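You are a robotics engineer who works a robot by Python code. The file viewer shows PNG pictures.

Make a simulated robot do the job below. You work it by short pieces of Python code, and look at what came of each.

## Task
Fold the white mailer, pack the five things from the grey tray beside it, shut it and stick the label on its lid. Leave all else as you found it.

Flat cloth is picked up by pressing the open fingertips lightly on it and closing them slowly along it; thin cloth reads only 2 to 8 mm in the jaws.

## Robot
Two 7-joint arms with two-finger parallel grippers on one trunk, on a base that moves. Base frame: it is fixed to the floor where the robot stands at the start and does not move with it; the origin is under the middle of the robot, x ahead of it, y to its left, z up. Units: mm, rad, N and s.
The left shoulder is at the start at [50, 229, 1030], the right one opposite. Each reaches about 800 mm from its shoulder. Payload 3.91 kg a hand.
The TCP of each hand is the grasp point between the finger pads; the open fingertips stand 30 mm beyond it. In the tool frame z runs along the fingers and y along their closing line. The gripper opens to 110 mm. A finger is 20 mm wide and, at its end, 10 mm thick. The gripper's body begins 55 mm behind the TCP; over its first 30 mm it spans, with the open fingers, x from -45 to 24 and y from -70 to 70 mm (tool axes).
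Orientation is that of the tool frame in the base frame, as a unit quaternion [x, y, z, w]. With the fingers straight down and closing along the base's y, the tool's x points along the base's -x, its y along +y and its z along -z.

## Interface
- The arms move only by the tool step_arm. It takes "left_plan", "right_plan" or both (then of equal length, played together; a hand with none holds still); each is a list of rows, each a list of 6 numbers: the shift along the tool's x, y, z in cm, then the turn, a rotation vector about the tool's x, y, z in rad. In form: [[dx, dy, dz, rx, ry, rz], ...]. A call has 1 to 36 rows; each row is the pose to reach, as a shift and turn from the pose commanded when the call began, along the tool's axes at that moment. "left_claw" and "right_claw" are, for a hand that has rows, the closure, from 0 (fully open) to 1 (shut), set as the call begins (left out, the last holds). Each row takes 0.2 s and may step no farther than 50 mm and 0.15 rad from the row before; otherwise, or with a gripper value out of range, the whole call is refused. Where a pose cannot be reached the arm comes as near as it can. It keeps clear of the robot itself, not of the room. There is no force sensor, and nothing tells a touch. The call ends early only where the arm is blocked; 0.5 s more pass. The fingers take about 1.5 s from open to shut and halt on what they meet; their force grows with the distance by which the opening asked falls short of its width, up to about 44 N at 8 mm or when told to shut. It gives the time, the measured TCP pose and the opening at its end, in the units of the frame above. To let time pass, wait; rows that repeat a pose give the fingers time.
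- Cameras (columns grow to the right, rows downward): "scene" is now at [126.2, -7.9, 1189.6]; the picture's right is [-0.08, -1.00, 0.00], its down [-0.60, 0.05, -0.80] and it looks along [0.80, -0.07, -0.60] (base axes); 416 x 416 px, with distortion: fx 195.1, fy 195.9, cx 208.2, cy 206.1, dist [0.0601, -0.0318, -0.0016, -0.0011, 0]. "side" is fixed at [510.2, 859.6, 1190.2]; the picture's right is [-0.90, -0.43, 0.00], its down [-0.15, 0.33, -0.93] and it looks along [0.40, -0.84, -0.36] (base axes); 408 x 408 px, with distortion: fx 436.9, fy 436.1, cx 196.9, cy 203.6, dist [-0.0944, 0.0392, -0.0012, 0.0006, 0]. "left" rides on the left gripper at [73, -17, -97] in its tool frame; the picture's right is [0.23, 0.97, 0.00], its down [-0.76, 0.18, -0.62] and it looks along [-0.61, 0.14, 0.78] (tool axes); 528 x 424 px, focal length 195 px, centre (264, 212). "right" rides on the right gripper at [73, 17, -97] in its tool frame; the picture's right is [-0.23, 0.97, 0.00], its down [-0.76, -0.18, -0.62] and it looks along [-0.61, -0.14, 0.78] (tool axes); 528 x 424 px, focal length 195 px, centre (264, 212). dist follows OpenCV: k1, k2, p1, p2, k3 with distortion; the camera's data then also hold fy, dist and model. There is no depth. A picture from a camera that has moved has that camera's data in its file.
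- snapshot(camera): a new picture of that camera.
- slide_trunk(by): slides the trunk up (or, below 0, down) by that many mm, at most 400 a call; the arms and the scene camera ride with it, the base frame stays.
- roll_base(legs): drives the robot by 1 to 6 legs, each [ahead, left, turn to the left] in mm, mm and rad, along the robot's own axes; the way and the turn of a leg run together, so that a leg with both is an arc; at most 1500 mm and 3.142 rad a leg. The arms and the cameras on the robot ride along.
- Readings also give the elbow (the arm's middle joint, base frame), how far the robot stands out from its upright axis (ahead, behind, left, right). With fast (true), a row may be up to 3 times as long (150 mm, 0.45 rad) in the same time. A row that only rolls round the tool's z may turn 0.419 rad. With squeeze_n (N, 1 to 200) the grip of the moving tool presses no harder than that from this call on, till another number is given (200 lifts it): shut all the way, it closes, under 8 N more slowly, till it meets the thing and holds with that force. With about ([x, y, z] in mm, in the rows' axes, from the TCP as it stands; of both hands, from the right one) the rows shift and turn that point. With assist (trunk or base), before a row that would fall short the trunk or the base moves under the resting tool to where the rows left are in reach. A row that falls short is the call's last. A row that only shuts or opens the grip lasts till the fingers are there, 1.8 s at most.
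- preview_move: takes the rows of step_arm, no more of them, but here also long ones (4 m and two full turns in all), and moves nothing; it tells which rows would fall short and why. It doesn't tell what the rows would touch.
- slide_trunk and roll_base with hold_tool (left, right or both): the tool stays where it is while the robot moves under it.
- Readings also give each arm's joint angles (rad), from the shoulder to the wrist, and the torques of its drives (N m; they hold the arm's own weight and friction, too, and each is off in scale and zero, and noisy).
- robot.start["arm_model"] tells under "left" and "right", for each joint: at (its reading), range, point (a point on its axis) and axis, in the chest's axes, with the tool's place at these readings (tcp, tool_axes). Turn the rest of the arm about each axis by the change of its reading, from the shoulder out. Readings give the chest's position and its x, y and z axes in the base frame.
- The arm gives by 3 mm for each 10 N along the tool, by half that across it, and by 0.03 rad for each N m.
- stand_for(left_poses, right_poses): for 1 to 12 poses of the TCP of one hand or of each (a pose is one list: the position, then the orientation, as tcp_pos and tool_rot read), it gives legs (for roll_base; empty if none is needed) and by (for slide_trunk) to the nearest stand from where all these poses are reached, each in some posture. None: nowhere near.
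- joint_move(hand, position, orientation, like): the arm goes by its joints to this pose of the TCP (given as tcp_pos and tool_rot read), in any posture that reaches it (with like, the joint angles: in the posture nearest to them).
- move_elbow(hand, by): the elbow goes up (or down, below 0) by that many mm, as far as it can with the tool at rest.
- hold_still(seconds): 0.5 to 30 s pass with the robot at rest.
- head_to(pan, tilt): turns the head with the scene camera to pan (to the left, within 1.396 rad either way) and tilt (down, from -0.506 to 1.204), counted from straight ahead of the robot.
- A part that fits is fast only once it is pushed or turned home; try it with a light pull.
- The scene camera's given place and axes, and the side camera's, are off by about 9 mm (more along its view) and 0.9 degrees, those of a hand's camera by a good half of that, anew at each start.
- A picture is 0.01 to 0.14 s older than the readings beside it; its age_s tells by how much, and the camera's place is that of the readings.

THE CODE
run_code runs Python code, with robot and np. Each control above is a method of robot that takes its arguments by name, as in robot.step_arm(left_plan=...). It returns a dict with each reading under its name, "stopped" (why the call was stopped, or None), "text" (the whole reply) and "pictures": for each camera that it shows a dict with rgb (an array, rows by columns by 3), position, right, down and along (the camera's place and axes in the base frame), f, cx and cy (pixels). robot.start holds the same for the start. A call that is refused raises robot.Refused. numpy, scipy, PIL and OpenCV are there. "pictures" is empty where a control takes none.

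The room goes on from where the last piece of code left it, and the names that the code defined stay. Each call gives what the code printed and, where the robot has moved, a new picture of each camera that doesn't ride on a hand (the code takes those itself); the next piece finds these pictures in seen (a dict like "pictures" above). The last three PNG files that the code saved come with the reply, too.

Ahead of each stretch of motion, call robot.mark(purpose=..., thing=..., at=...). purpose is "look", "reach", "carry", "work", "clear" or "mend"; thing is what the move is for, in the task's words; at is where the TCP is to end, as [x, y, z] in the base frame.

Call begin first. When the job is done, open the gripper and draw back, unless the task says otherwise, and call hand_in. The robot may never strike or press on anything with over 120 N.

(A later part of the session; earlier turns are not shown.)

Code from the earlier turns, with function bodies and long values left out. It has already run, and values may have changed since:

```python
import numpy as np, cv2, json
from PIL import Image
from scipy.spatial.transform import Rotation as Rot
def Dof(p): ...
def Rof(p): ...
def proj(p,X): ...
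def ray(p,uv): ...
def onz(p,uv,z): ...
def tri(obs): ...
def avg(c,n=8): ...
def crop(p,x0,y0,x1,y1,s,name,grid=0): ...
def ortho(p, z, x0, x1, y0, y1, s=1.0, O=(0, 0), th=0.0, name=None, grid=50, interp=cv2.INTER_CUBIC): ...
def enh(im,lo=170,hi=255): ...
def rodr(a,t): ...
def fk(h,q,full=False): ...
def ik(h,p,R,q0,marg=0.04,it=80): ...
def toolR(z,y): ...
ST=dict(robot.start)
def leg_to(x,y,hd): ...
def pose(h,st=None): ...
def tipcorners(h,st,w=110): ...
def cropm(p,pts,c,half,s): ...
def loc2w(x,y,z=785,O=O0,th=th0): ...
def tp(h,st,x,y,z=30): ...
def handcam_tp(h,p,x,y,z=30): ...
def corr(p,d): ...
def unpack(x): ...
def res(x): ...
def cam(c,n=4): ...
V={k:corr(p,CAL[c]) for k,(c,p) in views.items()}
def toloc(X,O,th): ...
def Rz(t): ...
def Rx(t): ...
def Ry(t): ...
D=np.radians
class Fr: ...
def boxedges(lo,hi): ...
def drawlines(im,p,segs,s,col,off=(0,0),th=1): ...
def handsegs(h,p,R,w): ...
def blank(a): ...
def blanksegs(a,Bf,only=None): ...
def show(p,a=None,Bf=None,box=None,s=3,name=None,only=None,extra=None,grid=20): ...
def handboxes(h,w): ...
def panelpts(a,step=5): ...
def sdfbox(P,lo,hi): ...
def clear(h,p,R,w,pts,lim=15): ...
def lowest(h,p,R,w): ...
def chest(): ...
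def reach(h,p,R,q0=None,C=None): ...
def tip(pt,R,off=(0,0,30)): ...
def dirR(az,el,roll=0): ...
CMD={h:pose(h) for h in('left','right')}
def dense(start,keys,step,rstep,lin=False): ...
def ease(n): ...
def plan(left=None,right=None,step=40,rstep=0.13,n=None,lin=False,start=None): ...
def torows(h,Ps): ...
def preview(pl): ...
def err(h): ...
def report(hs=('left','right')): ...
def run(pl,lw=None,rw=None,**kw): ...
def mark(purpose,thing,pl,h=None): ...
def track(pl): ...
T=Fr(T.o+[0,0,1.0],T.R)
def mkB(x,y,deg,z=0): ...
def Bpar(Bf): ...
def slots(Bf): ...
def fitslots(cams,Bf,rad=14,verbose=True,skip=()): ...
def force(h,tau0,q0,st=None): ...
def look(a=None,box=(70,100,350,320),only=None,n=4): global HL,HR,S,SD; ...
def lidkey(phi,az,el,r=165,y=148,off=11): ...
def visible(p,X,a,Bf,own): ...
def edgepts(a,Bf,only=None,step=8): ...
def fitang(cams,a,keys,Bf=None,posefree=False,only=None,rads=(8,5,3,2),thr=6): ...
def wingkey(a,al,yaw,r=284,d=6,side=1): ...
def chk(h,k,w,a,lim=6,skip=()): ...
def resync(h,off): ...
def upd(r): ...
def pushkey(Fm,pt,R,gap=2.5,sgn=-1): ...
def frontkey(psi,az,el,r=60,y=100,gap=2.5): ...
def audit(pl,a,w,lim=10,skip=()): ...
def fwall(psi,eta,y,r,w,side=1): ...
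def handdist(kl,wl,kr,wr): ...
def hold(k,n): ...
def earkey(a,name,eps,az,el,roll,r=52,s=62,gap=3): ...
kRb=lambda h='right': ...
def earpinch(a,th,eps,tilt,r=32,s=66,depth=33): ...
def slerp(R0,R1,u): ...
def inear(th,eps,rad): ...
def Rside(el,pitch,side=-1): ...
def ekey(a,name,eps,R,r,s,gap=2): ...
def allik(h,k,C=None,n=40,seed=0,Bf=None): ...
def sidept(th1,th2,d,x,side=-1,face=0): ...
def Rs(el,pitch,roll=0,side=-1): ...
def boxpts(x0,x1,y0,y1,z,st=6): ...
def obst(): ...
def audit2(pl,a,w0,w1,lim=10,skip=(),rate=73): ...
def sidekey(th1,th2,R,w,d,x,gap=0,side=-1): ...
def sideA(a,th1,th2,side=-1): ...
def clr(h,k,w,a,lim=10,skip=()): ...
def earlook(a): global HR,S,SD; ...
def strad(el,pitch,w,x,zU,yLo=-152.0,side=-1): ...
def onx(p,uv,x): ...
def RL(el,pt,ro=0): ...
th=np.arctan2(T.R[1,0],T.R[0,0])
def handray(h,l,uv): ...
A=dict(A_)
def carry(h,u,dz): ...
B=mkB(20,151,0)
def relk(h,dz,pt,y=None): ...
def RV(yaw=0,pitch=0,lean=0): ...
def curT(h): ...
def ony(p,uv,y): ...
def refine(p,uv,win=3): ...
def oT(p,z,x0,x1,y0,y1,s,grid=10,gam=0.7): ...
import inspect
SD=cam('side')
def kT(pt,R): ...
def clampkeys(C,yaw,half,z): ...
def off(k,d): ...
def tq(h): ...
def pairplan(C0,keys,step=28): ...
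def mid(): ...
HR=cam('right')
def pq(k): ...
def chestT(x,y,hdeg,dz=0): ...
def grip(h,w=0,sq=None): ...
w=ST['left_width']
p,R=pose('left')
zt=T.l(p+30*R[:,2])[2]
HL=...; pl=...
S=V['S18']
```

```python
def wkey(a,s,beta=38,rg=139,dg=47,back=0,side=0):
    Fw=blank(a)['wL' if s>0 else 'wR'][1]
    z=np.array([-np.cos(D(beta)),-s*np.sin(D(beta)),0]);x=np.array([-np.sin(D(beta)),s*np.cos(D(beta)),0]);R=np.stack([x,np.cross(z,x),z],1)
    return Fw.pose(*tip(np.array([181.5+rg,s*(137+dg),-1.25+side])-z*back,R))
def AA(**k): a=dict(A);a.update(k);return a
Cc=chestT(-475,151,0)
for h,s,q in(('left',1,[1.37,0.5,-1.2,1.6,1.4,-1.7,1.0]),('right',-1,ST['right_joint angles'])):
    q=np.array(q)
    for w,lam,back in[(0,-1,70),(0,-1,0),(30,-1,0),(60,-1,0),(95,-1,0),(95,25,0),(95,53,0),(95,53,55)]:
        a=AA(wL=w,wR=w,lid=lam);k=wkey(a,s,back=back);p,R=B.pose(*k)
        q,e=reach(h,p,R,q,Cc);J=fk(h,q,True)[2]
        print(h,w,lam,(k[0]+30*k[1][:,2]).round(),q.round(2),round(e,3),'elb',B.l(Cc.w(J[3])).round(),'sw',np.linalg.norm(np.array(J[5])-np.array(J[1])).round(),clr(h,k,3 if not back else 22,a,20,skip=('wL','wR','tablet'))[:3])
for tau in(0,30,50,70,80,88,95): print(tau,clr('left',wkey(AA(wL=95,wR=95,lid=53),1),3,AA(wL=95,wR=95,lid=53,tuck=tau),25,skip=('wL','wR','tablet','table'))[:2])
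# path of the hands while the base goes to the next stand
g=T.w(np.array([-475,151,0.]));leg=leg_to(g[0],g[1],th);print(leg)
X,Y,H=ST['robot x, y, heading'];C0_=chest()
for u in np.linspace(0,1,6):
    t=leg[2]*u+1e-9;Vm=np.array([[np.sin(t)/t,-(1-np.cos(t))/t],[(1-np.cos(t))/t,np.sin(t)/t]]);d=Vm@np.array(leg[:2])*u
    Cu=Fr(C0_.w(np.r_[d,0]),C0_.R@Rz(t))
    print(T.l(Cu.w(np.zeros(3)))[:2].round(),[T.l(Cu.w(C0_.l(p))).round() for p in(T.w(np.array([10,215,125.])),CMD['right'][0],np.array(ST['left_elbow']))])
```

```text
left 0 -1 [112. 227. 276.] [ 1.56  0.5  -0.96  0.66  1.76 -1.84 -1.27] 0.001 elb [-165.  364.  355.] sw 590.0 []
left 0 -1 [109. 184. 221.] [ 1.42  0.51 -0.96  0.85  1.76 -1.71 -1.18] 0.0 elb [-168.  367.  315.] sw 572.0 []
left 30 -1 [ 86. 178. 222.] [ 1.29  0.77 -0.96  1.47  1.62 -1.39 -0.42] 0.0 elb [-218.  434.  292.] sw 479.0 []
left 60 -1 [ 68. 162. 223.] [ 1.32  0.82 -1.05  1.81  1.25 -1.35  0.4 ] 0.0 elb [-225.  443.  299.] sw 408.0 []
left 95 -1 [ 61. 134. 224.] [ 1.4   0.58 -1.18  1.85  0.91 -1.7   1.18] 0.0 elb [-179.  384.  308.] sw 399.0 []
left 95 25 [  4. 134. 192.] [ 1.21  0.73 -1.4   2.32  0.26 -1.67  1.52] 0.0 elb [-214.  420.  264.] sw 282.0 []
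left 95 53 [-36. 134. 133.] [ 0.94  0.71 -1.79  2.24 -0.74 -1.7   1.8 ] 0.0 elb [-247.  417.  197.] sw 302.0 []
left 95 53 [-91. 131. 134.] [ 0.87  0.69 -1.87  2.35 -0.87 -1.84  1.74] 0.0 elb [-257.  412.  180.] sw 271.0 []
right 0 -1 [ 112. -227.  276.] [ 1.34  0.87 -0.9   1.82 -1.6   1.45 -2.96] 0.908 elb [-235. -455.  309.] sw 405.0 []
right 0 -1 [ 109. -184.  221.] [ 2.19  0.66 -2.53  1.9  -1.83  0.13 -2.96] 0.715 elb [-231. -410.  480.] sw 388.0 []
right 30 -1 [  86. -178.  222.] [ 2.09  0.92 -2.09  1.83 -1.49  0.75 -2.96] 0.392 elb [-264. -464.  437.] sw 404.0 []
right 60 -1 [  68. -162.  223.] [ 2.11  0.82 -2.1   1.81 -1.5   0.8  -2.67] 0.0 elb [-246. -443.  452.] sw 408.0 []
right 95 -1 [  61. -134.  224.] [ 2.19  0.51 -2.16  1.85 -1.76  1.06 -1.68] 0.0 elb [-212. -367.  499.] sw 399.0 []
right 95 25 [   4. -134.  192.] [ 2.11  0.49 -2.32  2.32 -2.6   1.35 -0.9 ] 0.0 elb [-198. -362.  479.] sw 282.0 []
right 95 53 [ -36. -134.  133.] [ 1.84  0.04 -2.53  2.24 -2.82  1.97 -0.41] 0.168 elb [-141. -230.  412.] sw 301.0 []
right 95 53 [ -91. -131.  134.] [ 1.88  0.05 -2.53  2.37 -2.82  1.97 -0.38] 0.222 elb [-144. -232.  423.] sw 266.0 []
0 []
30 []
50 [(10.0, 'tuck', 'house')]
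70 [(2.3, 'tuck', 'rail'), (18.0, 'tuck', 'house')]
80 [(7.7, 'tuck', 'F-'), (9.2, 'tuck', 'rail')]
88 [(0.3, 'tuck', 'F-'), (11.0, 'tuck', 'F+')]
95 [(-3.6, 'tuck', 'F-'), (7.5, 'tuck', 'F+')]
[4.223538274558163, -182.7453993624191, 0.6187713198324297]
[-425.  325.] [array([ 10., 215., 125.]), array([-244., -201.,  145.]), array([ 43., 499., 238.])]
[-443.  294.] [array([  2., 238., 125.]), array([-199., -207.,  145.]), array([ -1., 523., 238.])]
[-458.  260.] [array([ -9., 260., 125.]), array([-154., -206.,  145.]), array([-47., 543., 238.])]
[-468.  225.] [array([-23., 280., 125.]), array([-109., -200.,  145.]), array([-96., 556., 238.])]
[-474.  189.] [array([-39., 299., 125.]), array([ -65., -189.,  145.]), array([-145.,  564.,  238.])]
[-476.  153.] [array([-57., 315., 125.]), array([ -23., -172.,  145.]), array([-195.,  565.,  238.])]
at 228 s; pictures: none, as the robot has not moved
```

```python
pl=plan([kT((22,205,70),RV(0,13)),kT((8,218,122),RV(0,10))],step=40)
pl={'left':hold(CMD['left'],2)+pl['left']}
audit2(pl,A,45,58,lim=10)
mark('clear','orange charger box',pl);run(pl,lw=58,squeeze_n=200)
g=T.w(np.array([-462,151,0.]));leg=leg_to(g[0],g[1],th);print(leg)
k=B.pose(*wkey(A,1))
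robot.mark(purpose='reach',thing="lid's wings",at=[round(float(v),1) for v in k[0]])
r=upd(robot.roll_base(legs=[leg]));print(r['stopped'])
for h in('left','right'):CMD[h]=pose(h)
report();X,Y,H=ST['robot x, y, heading'];print(T.l(np.array([X,Y,0.]))[:2].round(),np.degrees(H-th),ST['chest position'])
look(A,(90,40,340,290));V['S20']=S;V['HL20']=HL;V['HR20']=HR;V['SD20']=SD
```

```text
left tip(B) [-12.8  67.3 120. ] err [-0.8  0.3 -2. ] [-0.001 -0.001 -0.002] w 57.5 q [ 1.33  0.73 -1.32  2.08  1.29 -1.79  1.9 ] elb [ 34. 352. 291.]
[16.80608260680232, -178.72338578350835, 0.6187713198324297]
None
left tip(B) [-68.  158.9 121.2] err [0. 0. 0.] [0. 0. 0.] w 57.5 q [ 1.33  0.73 -1.32  2.08  1.29 -1.79  1.9 ] elb [-192.  421.  293.]
right tip(B) [ -34.5 -329.4  115.1] err [0. 0. 0.] [0. 0. 0.] w 28.1 q [ 1.27  1.09 -1.22  1.79 -1.69  1.68 -2.46] elb [-283. -496.  303.]
[-465.  147.] -0.445263827644538 [444.1, 364.3, 1126.4]
at 233 s; pictures: scene, side, a.png, hands.png, side.png
```

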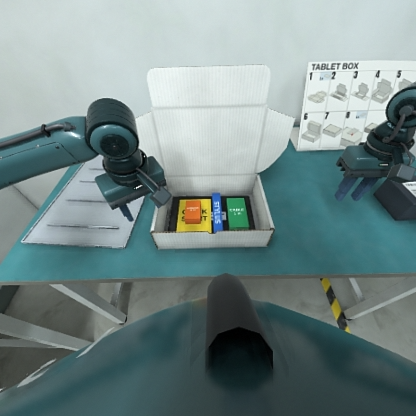

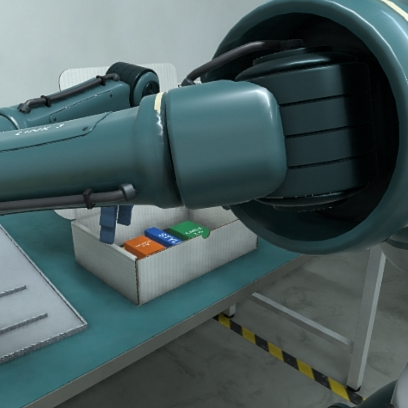

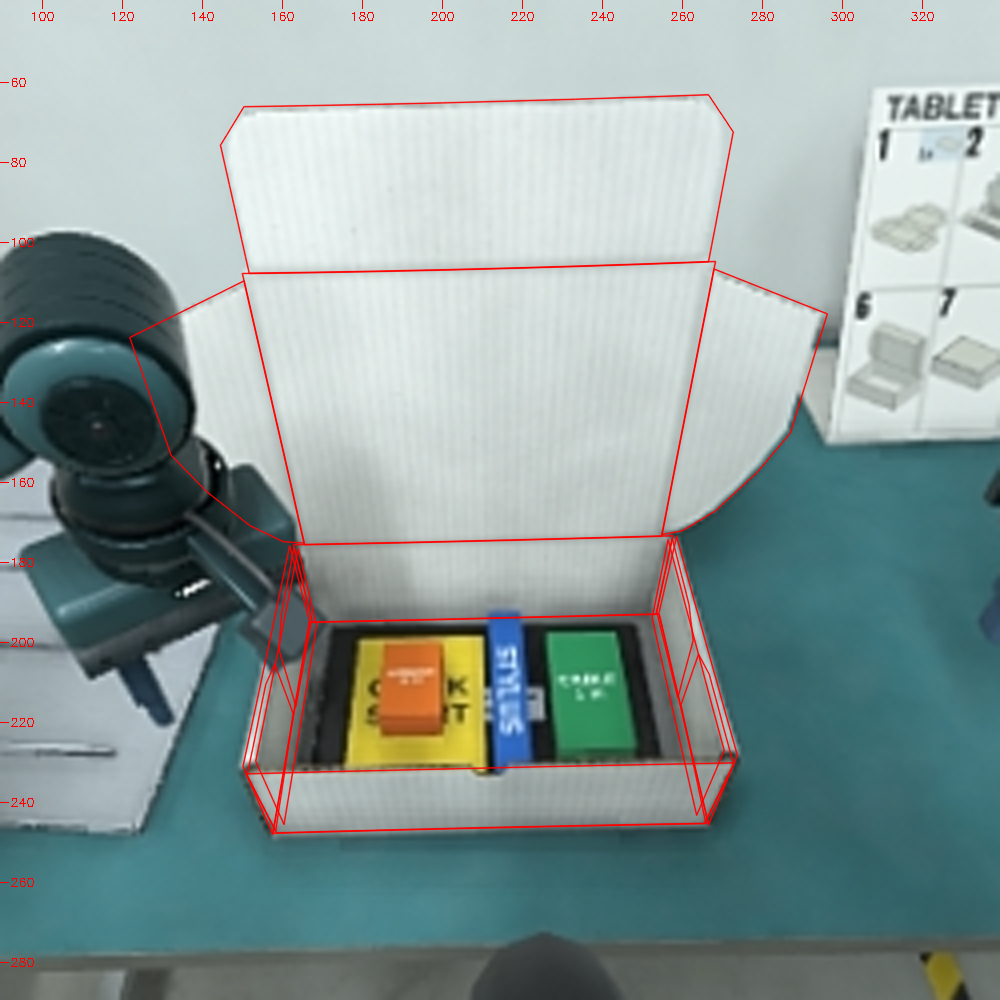

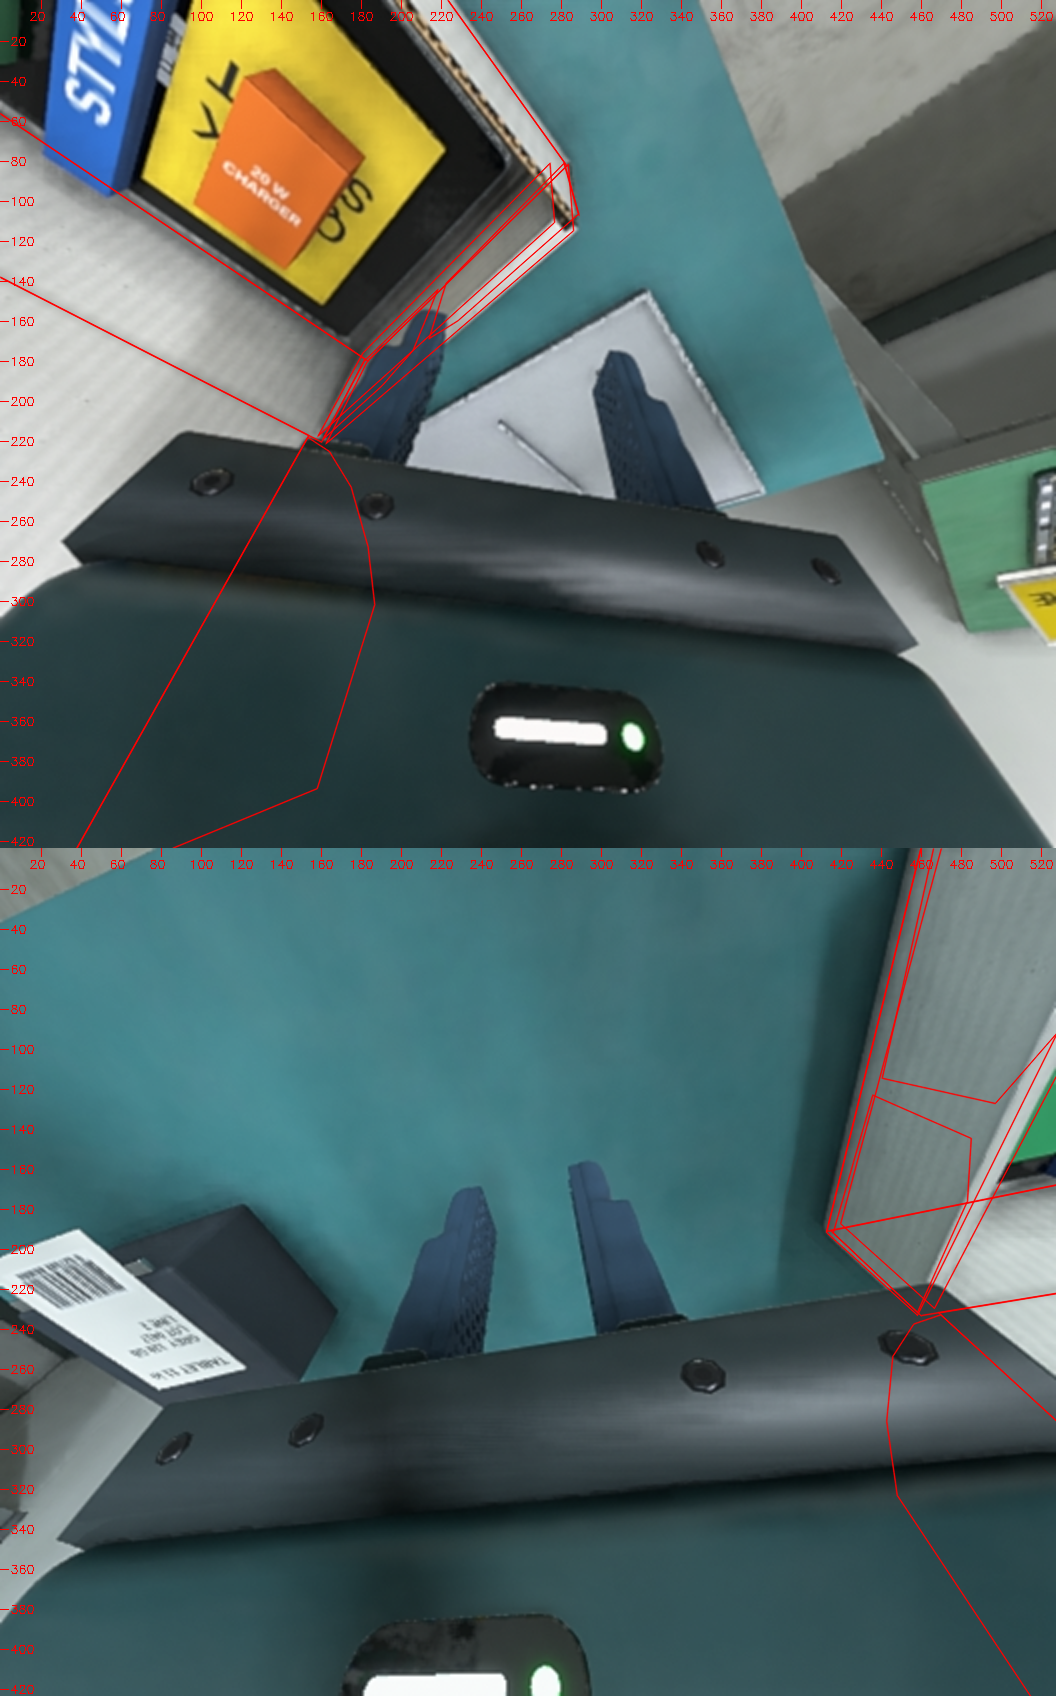

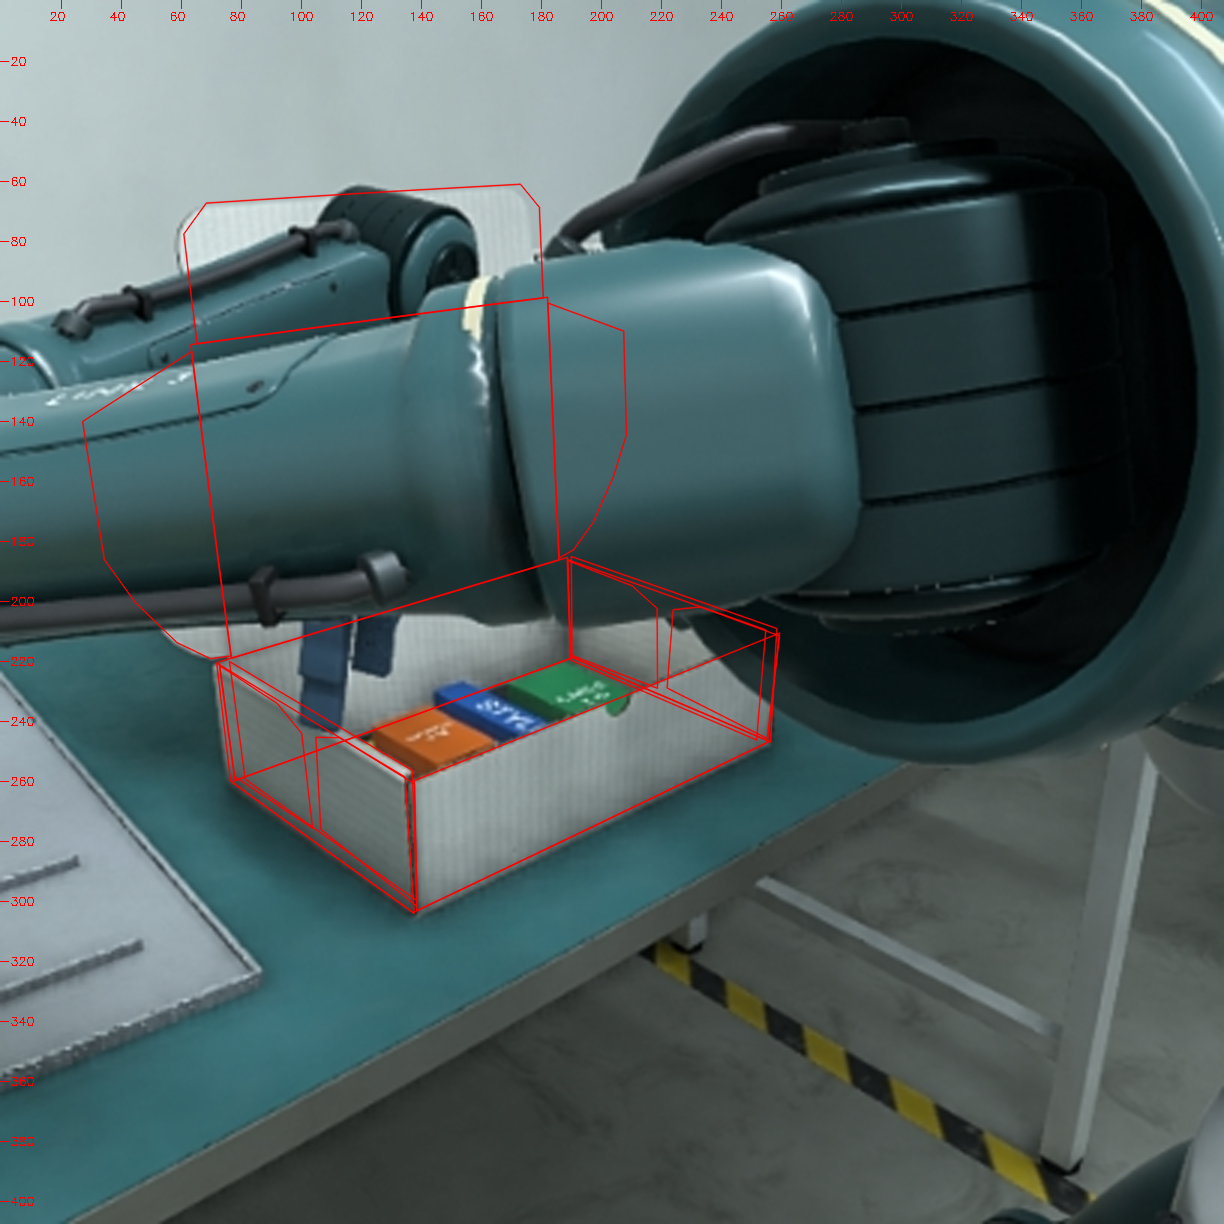

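```python
A2,B2=fitang([S,HL,HR],A,['back','lid','wL','wR','tuck','front'],posefree=True)
def wkey(a,s,beta=42,rg=128,dg=46,back=0,side=0,flip=None):
    flip=(s<0) if flip is None else flip
    Fw=blank(a)['wL' if s>0 else 'wR'][1]
    z=np.array([-np.cos(D(beta)),-s*np.sin(D(beta)),0]);x=np.array([-np.sin(D(beta)),s*np.cos(D(beta)),0])*(-1 if flip else 1);R=np.stack([x,np.cross(z,x),z],1)
    return Fw.pose(*tip(np.array([181.5+rg,s*(137+dg),-1.25+side])-z*back,R))
for beta,rg,dg,lam in[(42,128,46,52),(40,122,48,52),(38,118,50,53),(44,126,48,50),(36,112,52,54)]:
    a=AA(wL=95,wR=95,lid=lam);k=wkey(a,1,beta,rg,dg)
    print(beta,rg,dg,lam,(k[0]+30*k[1][:,2]).round(),clr('left',k,3,a,25,skip=('wL','wR','tablet'))[:3])
    print('   ',[(tau,clr('left',k,3,AA(wL=95,wR=95,lid=lam,tuck=tau),30,skip=[n for n in list(blank(a))+list(obst()) if n!='tuck'])[:1]) for tau in(50,60,70,80,90,100)])
```

```text
{'back': '82.4±0.9', 'lid': '1.7±1.8', 'wL': '6.6±30.0', 'wR': '6.9±3.5', 'tuck': '16.2±2.7', 'front': '87.8±0.3', 'x': '19.1±0.4', 'y': '149.4±0.3', 'th': '0.2±0.2'} n [184, 39, 9] mad 0.28
42 128 46 52 [-26. 134. 129.] [(20.0, 'front', 'rail'), (20.8, 'oL', 'rail'), (21.9, 'efL', 'rail')]
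    [(50, [(19.4, 'tuck', 'house')]), (60, [(8.4, 'tuck', 'house')]), (70, [(11.2, 'tuck', 'house')]), (80, [(3.4, 'tuck', 'rail')]), (90, [(9.5, 'tuck', 'F-')]), (100, [(1.4, 'tuck', 'F-')])]
40 122 48 52 [-23. 134. 124.] [(17.0, 'front', 'rail'), (17.5, 'oL', 'rail'), (18.9, 'efL', 'rail')]
    [(50, [(21.1, 'tuck', 'house')]), (60, [(8.0, 'tuck', 'house')]), (70, [(6.6, 'tuck', 'house')]), (80, [(5.5, 'tuck', 'rail')]), (90, [(7.0, 'tuck', 'rail')]), (100, [(4.6, 'tuck', 'F-')])]
38 118 50 53 [-22. 134. 117.] [(12.2, 'front', 'rail'), (13.1, 'oL', 'rail'), (14.1, 'efL', 'rail')]
    [(50, [(21.4, 'tuck', 'house')]), (60, [(8.4, 'tuck', 'house')]), (70, [(3.3, 'tuck', 'house')]), (80, [(6.4, 'tuck', 'rail')]), (90, [(4.5, 'tuck', 'rail')]), (100, [(6.3, 'tuck', 'F-')])]
44 126 48 50 [-24. 134. 131.] [(21.0, 'front', 'rail'), (21.3, 'oL', 'rail'), (23.0, 'efL', 'rail')]
    [(50, [(25.9, 'tuck', 'house')]), (60, [(14.3, 'tuck', 'house')]), (70, [(12.5, 'tuck', 'house')]), (80, [(9.1, 'tuck', 'rail')]), (90, [(11.5, 'tuck', 'rail')]), (100, [(6.3, 'tuck', 'F-')])]
36 112 52 54 [-19. 134. 110.] [(5.8, 'front', 'rail'), (7.0, 'oL', 'rail'), (7.8, 'efL', 'rail')]
    [(50, [(22.7, 'tuck', 'house')]), (60, [(9.9, 'tuck', 'house')]), (70, [(-1.6, 'tuck', 'house')]), (80, [(6.8, 'tuck', 'house')]), (90, [(0.1, 'tuck', 'rail')]), (100, [(9.1, 'tuck', 'F-')])]
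at 233 s; pictures: none, as the robot has not moved
```

```python
WP=dict(beta=46,rg=124,dg=46)
def wk(a,s,**k): return B.pose(*wkey(a,s,**{**WP,**k}))
A['front']=88.5
kl=[wk(AA(wL=62),1,back=80),wk(AA(wL=22),1,back=72),wk(A,1,back=58)]
kr=[wk(AA(wR=18),-1,back=100),wk(A,-1,back=58)]
pl=plan(kl,kr,step=42,rstep=0.135)
preview(pl);audit2(pl,A,58,24,lim=15);track(pl)
for i in range(len(pl['left'])): print(*[np.r_[B.l(pl[h][i][0]+30*pl[h][i][1][:,2]).round(),(B.R.T@pl[h][i][1][:,2]).round(2)] for h in pl])
# whole later path by own ik
for h,s in(('left',1),('right',-1)):
    q=np.array(ST[h+'_joint angles'])
    for p,R in pl[h]: q,e=reach(h,p,R,q)
    for w,lam,back in[(0,-1,0),(30,-1,0),(60,-1,0),(95,-1,0),(95,25,0),(95,51,0),(95,51,60)]:
        a=AA(wL=w,wR=w,lid=lam);k=wkey(a,s,back=back,**WP);p,R=B.pose(*k)
        q,e=reach(h,p,R,q);J=fk(h,q,True)[2]
        print(h,w,lam,(k[0]+30*k[1][:,2]).round(),q.round(2),round(e,3),'elb',B.l(chest().w(J[3])).round(),'sw',np.linalg.norm(np.array(J[5])-np.array(J[1])).round(),clr(h,k,3 if not back else 22,a,20,skip=('wL','wR','tablet'))[:2])
```

```text
preview 19 rows: every row is in reach
left own ik end [ 1.41  0.76 -1.04  1.06  2.01 -1.58 -1.08] bad []
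right own ik end [ 1.48  0.62 -1.07  0.8  -1.14  1.71 -1.27] bad []
[-64.   159.   133.     0.18   0.09  -0.98] [ -34.   -329.    130.     -0.02    0.02   -1.  ]
[-56.   160.   157.     0.25   0.07  -0.97] [ -32.   -327.    156.     -0.05    0.07   -1.  ]
[-47.   161.   178.     0.31   0.04  -0.95] [ -29.   -325.    180.     -0.08    0.12   -0.99]
[-39.   163.   198.     0.37   0.01  -0.93] [ -25.   -322.    200.     -0.09    0.18   -0.98]
[-30.   166.   216.     0.43  -0.03  -0.9 ] [ -20.   -318.    217.     -0.11    0.24   -0.97]
[-21.   169.   232.     0.47  -0.08  -0.88] [ -14.   -314.    231.     -0.11    0.29   -0.95]
[-13.   173.   245.     0.52  -0.13  -0.85] [  -7.   -309.    243.     -0.11    0.35   -0.93]
[ -4.   176.   255.     0.55  -0.19  -0.81] [   0.   -304.    253.     -0.1     0.4    -0.91]
[  5.   180.   262.     0.58  -0.24  -0.78] [   8.   -298.    261.     -0.08    0.45   -0.89]
[ 14.   184.   266.     0.59  -0.3   -0.74] [  17.   -292.    266.     -0.06    0.5    -0.86]
[ 24.   189.   266.     0.58  -0.37  -0.72] [  26.   -285.    271.     -0.03    0.55   -0.84]
[ 33.   197.   266.     0.53  -0.44  -0.72] [  35.   -279.    274.      0.      0.59   -0.81]
[ 42.   206.   264.     0.47  -0.51  -0.72] [  45.   -272.    276.      0.04    0.62   -0.78]
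[ 51.   216.   263.     0.41  -0.57  -0.72] [  55.   -265.    277.      0.09    0.65   -0.76]
[ 61.   224.   261.     0.34  -0.62  -0.71] [  65.   -257.    277.      0.14    0.67   -0.73]
[ 71.   228.   259.     0.26  -0.66  -0.71] [  75.   -250.    277.      0.19    0.68   -0.71]
[ 82.   228.   255.     0.18  -0.69  -0.7 ] [  88.   -241.    271.      0.1     0.71   -0.7 ]
[ 94.   226.   250.     0.09  -0.71  -0.7 ] [ 103.   -230.    255.      0.01    0.72   -0.7 ]
[101.   224.   247.     0.05  -0.71  -0.7 ] [ 111.   -225.    247.     -0.03    0.72   -0.69]
left 0 -1 [109. 183. 206.] [ 1.37  0.64 -1.06  0.96  1.99 -1.57 -1.21] 0.0 elb [-174.  397.  302.] sw 559.0 []
left 30 -1 [ 86. 177. 207.] [ 1.29  0.94 -1.11  1.6   1.77 -1.11 -0.46] 0.0 elb [-237.  466.  297.] sw 454.0 []
left 60 -1 [ 68. 161. 208.] [ 1.36  0.97 -1.24  1.97  1.19 -1.07  0.52] 0.0 elb [-243.  473.  311.] sw 371.0 []
left 95 -1 [ 62. 134. 209.] [ 1.43  0.66 -1.32  2.01  0.79 -1.62  1.33] 0.001 elb [-176.  402.  312.] sw 361.0 []
left 95 25 [ 10. 134. 178.] [ 1.24  0.74 -1.59  2.34  0.02 -1.67  1.65] 0.0 elb [-201.  421.  264.] sw 275.0 []
left 95 51 [-22. 134. 129.] [ 1.01  0.67 -1.92  2.17 -0.83 -1.78  1.89] 0.001 elb [-219.  406.  202.] sw 321.0 [(14.1, 'oL', 'rail'), (14.7, 'front', 'rail')]
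left 95 51 [-82. 130. 123.] [ 0.92  0.64 -2.01  2.26 -0.97 -1.93  1.82] 0.0 elb [-229.  398.  180.] sw 296.0 []
right 0 -1 [ 109. -183.  206.] [ 1.38  0.61 -1.08  0.93 -1.15  1.58 -1.22] 0.001 elb [-175. -393.  304.] sw 563.0 []
right 30 -1 [  86. -177.  207.] [ 1.3   0.91 -1.12  1.58 -1.36  1.11 -0.47] 0.0 elb [-238. -464.  298.] sw 458.0 []
right 60 -1 [  68. -161.  208.] [ 1.38  0.95 -1.25  1.95 -1.94  1.07  0.51] 0.0 elb [-245. -472.  312.] sw 375.0 []
right 95 -1 [  62. -134.  209.] [ 1.44  0.65 -1.33  2.   -2.35  1.6   1.33] 0.001 elb [-179. -402.  314.] sw 364.0 []
right 95 25 [  10. -134.  178.] [ 1.98  0.46 -2.34  2.33 -2.82  1.54  2.31] 0.0 elb [-169. -355.  443.] sw 278.0 []
right 95 51 [ -22. -134.  129.] [ 1.83  0.01 -2.53  2.17 -2.82  1.97  2.73] 0.232 elb [-131. -223.  407.] sw 320.0 [(14.1, 'oR', 'rail'), (14.7, 'front', 'rail')]
right 95 51 [ -82. -130.  123.] [ 1.86  0.01 -2.53  2.3  -2.82  1.97  2.76] 0.309 elb [-133. -223.  415.] sw 286.0 []
at 233 s; pictures: scene, side
```

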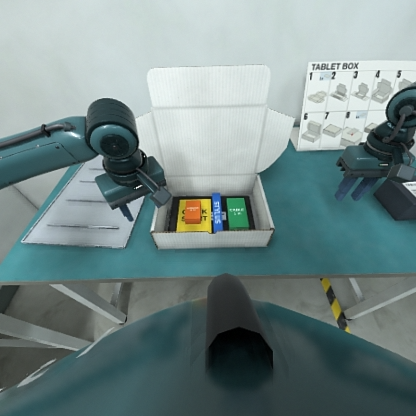

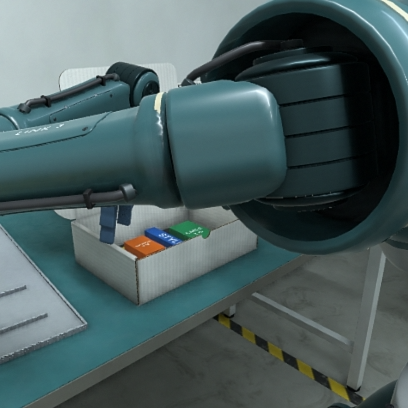

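```python
def pv(h,ks):
    r=robot.preview_move(**{h+'_plan':torows(h,[k[:2] for k in ks])});return r['text']
base=[wk(AA(wR=18),-1,back=100),wk(A,-1,back=58),wk(A,-1)]+[wk(AA(wR=w),-1) for w in(25,50,75,95)]
for be,rg,dg in[(46,124,46),(34,134,50),(26,140,52),(20,145,54)]:
    ks=base+[wk(AA(wR=95,lid=51*u),-1,beta=46+(be-46)*u,rg=124+(rg-124)*u,dg=46+(dg-46)*u) for u in np.linspace(0.125,1,8)]
    a=AA(wR=95,wL=95,lid=51)
    print(be,pv('right',ks)[:600]);print('   ',clr('right',wkey(a,-1,be,rg,dg),7,a,30,skip=('wR','tablet'))[:3])
ks=[wk(AA(wL=62),1,back=80),wk(AA(wL=22),1,back=72),wk(A,1,back=58),wk(A,1)]+[wk(AA(wL=w),1) for w in(25,50,75,95)]+[wk(AA(wL=95,lid=l),1) for l in(10,20,30,40,51)]+[wk(AA(wL=95,lid=51),1,back=60)]
print(pv('left',ks))
```

```text
46 right hand would fall short: row 7, 8, 9, 10, 11, 12, 13, 14, 15 (row 7: joint 7 at its end (1 is at the shoulder); short by 10.0 mm and 2.164 rad; another posture of the arm reaches the last pose; with assist the robot looks for a place from which the rows are in reach)
    [(14.1, 'oR', 'rail'), (14.7, 'front', 'rail'), (15.6, 'front', 'house')]
34 right hand would fall short: row 7, 8, 9, 10, 11, 12, 13, 14, 15 (row 7: joint 7 at its end (1 is at the shoulder); short by 10.0 mm and 2.164 rad; another posture of the arm reaches the last pose; with assist the robot looks for a place from which the rows are in reach)
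    []
26 right hand would fall short: row 7, 8, 9, 10, 11, 12, 13, 14, 15 (row 7: joint 7 at its end (1 is at the shoulder); short by 10.0 mm and 2.164 rad; another posture of the arm reaches the last pose; with assist the robot looks for a place from which the rows are in reach)
    [(28.2, 'tuck', 'cam')]
20 right hand would fall short: row 7, 8, 9, 10, 11, 12, 13, 14, 15 (row 7: joint 7 at its end (1 is at the shoulder); short by 10.0 mm and 2.164 rad; another posture of the arm reaches the last pose; with assist the robot looks for a place from which the rows are in reach)
    [(24.2, 'tuck', 'cam')]
every row is in reach
at 233 s; pictures: scene, side
```

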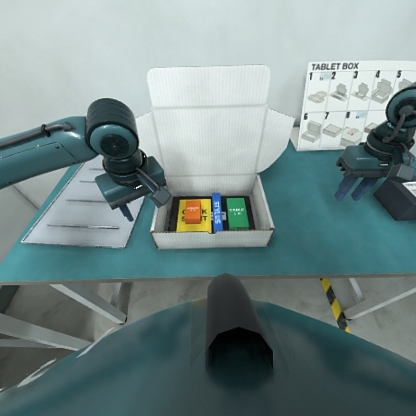

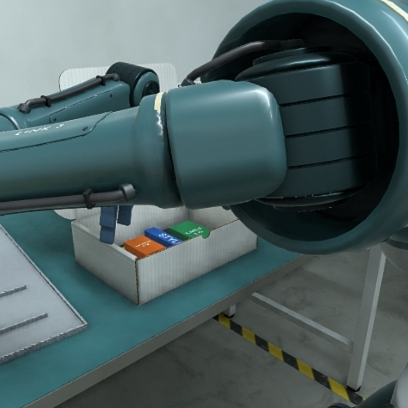

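```python
def torows(h,Ps):
    p0,R0=CMD[h];out=[];pr=np.zeros(3)
    for p,R in Ps:
        v=Rot.from_matrix(R0.T@R).as_rotvec();n=np.linalg.norm(v)
        if n>1e-6:
            v2=v*(1-2*np.pi/n)
            if np.linalg.norm(v2-pr)<np.linalg.norm(v-pr):v=v2
        pr=v;out.append(list(map(float,np.r_[R0.T@(p-p0)/10,v])))
    return out
for be,rg,dg in[(46,124,46),(34,134,50),(26,140,52),(20,145,54)]:
    ks=base+[wk(AA(wR=95,lid=51*u),-1,beta=46+(be-46)*u,rg=124+(rg-124)*u,dg=46+(dg-46)*u) for u in np.linspace(0.125,1,8)]
    print(be,pv('right',ks)[:600])
```

```text
46 right hand would fall short: row 13, 14, 15 (row 13: joint 3, 5 at its end (1 is at the shoulder); short by 18.0 mm and 0.14 rad; another posture of the arm reaches the last pose; with assist the robot looks for a place from which the rows are in reach)
34 right hand would fall short: row 14, 15 (row 14: joint 3, 5 at its end (1 is at the shoulder); short by 15.0 mm and 0.07 rad; another posture of the arm reaches the last pose; with assist the robot looks for a place from which the rows are in reach)
26 right hand would fall short: row 15 (row 15: joint 3, 5 at its end (1 is at the shoulder); short by 16.0 mm and 0.052 rad; another posture of the arm reaches the last pose; with assist the robot looks for a place from which the rows are in reach)
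20 every row is in reach
at 233 s; pictures: scene, side
```

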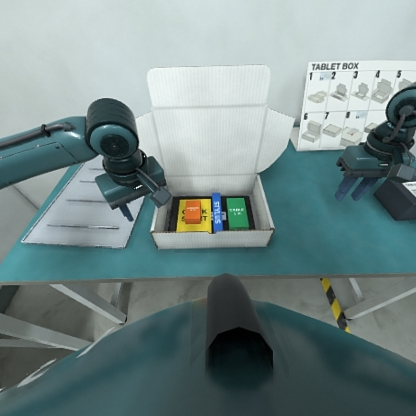

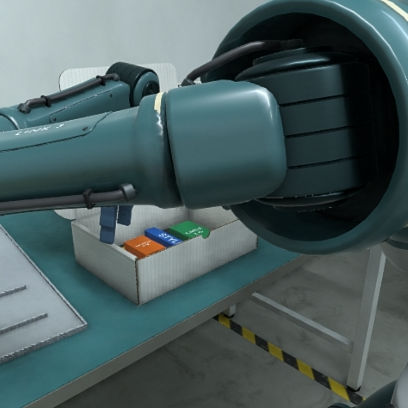

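```python
for be,rg,dg in[(14,146,55),(10,148,57)]:
    ks=base+[wk(AA(wR=95,lid=51*u),-1,beta=46+(be-46)*u,rg=124+(rg-124)*u,dg=46+(dg-46)*u) for u in np.linspace(0.125,1,8)]
    a=AA(wR=95,wL=95,lid=51);q=np.array([1.44,0.65,-1.33,2,-2.35,1.6,1.33])
    for k in ks[7:]: q,e=reach('right',*k,q)
    print(be,pv('right',ks)[:100],q.round(2),B.l(chest().w(fk('right',q,True)[2][3])).round(),clr('right',wkey(a,-1,be,rg,dg,side=2.2),7,a,30,skip=('wR','tablet'))[:3])
kl=[wk(AA(wL=62),1,back=80),wk(AA(wL=22),1,back=72),wk(A,1,back=58)]
kr=[wk(AA(wR=18),-1,back=92),wk(A,-1,back=58)]
pl=plan(kl,kr,step=42,rstep=0.135)
audit2(pl,A,58,24,lim=12)
mark('reach',"lid's wings",pl);run(pl,lw=22,rw=22)
look(A,(90,40,340,290));V['S21']=S;V['HL21']=HL;V['HR21']=HR;V['SD21']=SD
```

```text
14 every row is in reach [ 1.97  0.37 -2.45  2.45 -2.82  1.58  2.51] [-159. -330.  443.] [(17.1, 'tuck', 'cam')]
10 every row is in reach [ 1.8   0.57 -2.23  2.46 -2.82  1.59  2.23] [-172. -385.  393.] [(14.9, 'tuck', 'cam')]
left tip(B) [100.2 224.2 247. ] err [-0.4 -0.1 -0. ] [-0.001 -0.003 -0.003] w 22.7 q [ 1.39  0.76 -1.    1.07  1.99 -1.59 -1.08] elb [-193.  428.  313.]
right tip(B) [ 112.1 -226.4  246.7] err [ 1.4 -1.8  0.1] [ 0.007  0.002 -0.002] w 22.1 q [ 1.47  0.61 -1.04  0.79 -1.15  1.72 -1.28] elb [-171. -394.  328.]
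at 237 s; pictures: scene, side, a.png, hands.png, side.png
```

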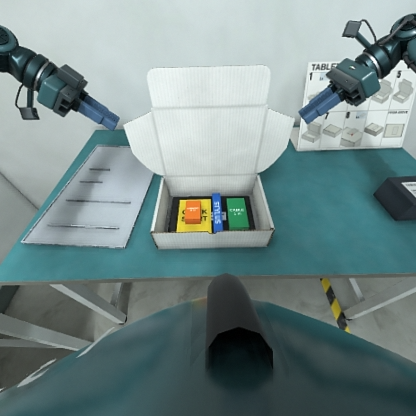

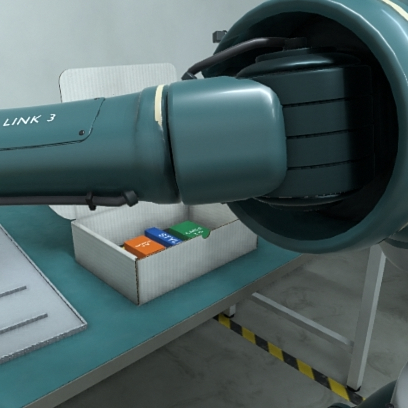

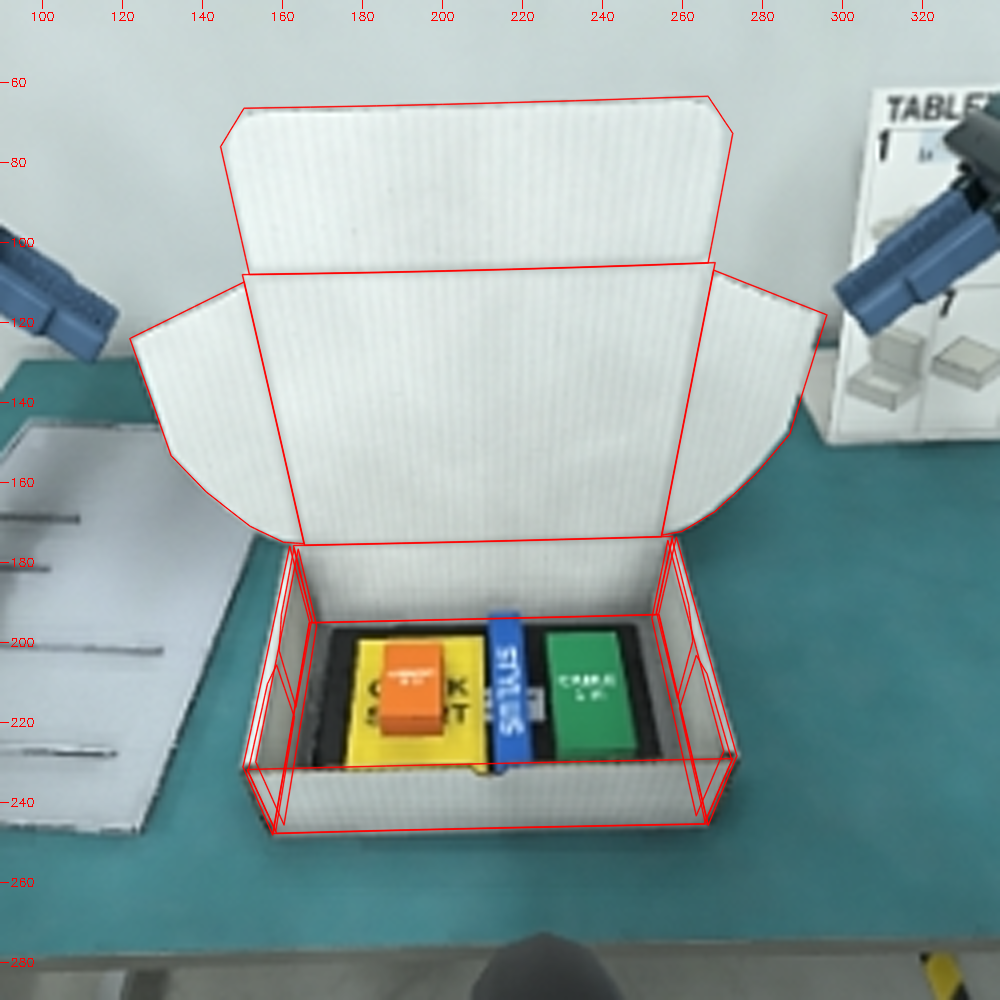

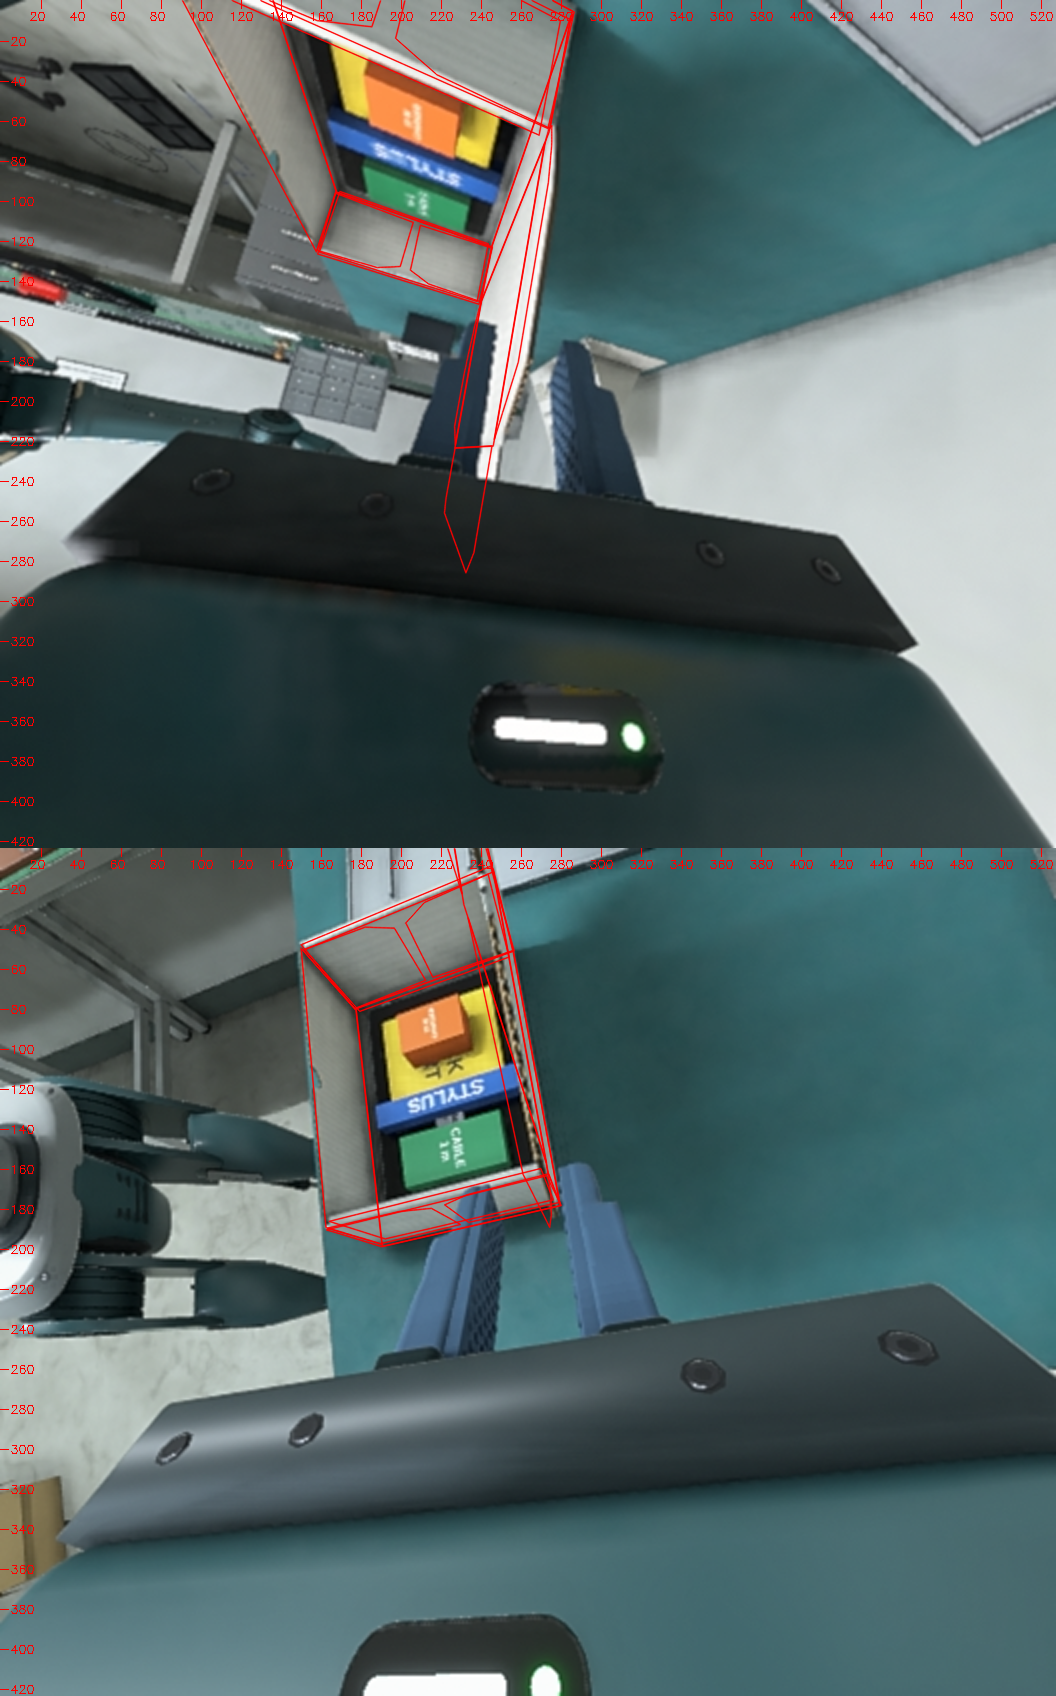

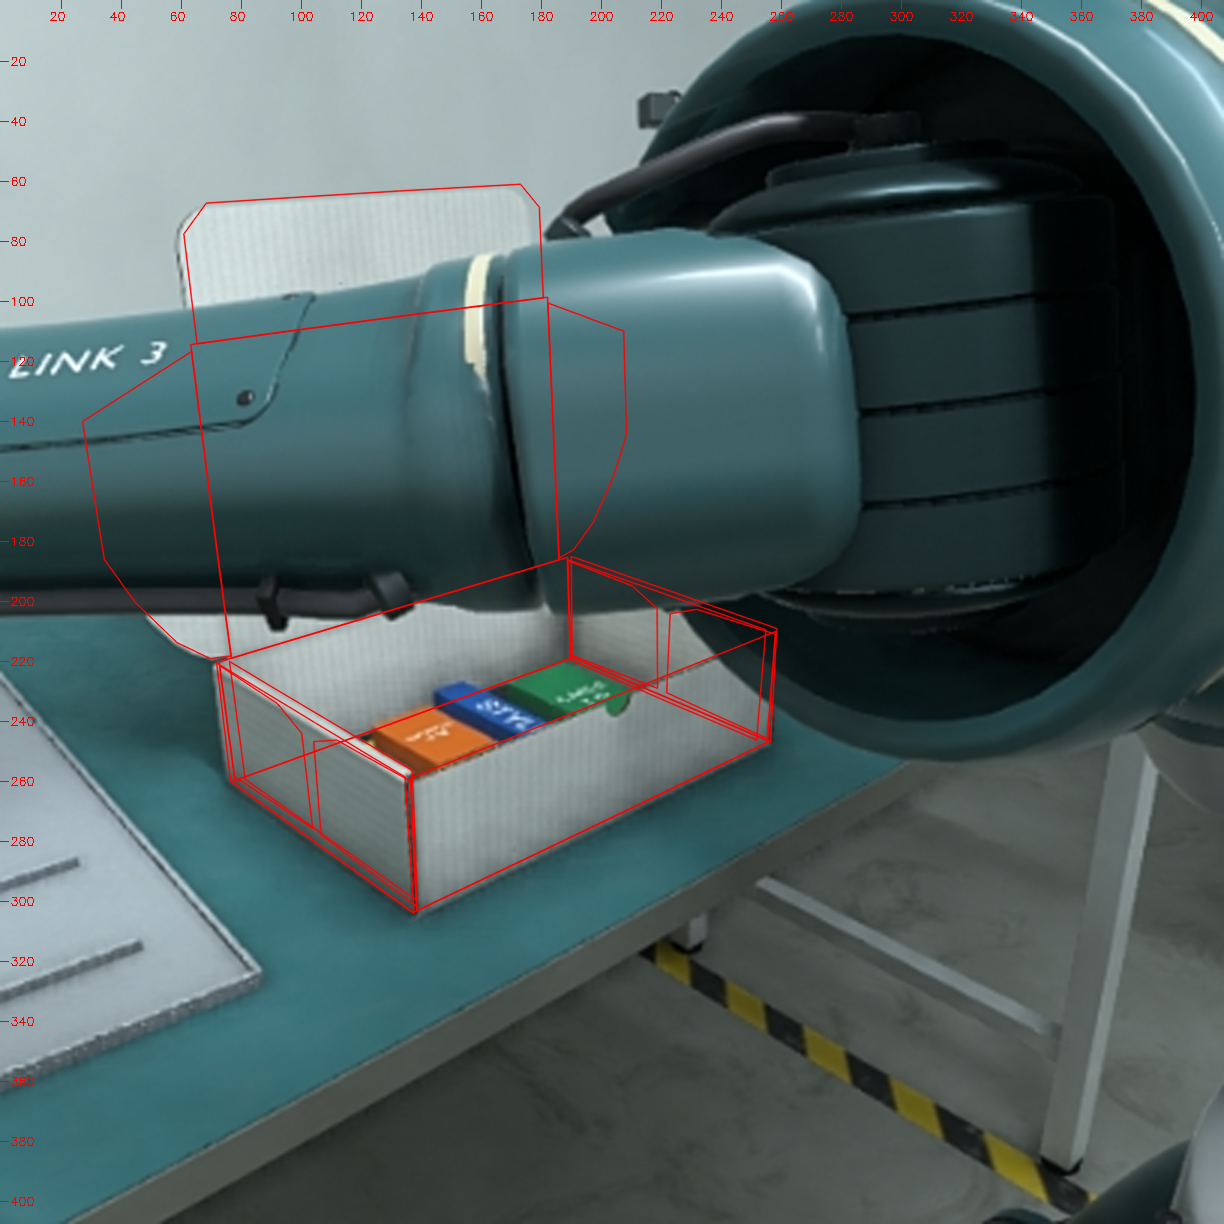

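```python
A2,B2=fitang([S,HL,HR,SD],A,['back','lid','wL','wR','front'],posefree=True)
a=np.hstack([show(HL,A,B,(210,40,310,250),4.5,only=['wL','lid']),show(HL,None,B,(210,40,310,250),4.5)]);Image.fromarray(a).save('a.png')
a=np.hstack([show(HR,A,B,(210,0,310,210),4.5,only=['wR','lid']),show(HR,None,B,(210,0,310,210),4.5)]);Image.fromarray(a).save('b.png')
for nm,p in(('wL',HL),('wR',HR)):
    Fw=blank(A)[nm][1];s=1 if nm=='wL' else -1
    for pt in[(344,211),(265,211),(372,137)]:
        print(nm,pt,[proj(p,B.w(Fw.w(np.array([pt[0],s*pt[1],z]))))[0].round(1) for z in(0,-2.5)])
```

```text
{'back': '86.6±0.6', 'lid': '0.5±0.8', 'wL': '7.6±0.5', 'wR': '-2.1±0.9', 'front': '85.3±0.3', 'x': '21.2±0.3', 'y': '151.6±0.3', 'th': '-0.1±0.1'} n [249, 124, 128, 39] mad 0.47
wL (344, 211) [array([258.3, 180.4]), array([261.4, 181. ])]
wL (265, 211) [array([273.4,  90.4]), array([276.3,  91.2])]
wL (372, 137) [array([246.5, 218.9]), array([248.6, 219.2])]
wR (344, 211) [array([260.8, 162.3]), array([264.2, 161.6])]
wR (265, 211) [array([274.1, 188.9]), array([276.3, 188.4])]
wR (372, 137) [array([233.3,  34.3]), array([237.2,  33. ])]
at 237 s; pictures: a.png, b.png
```

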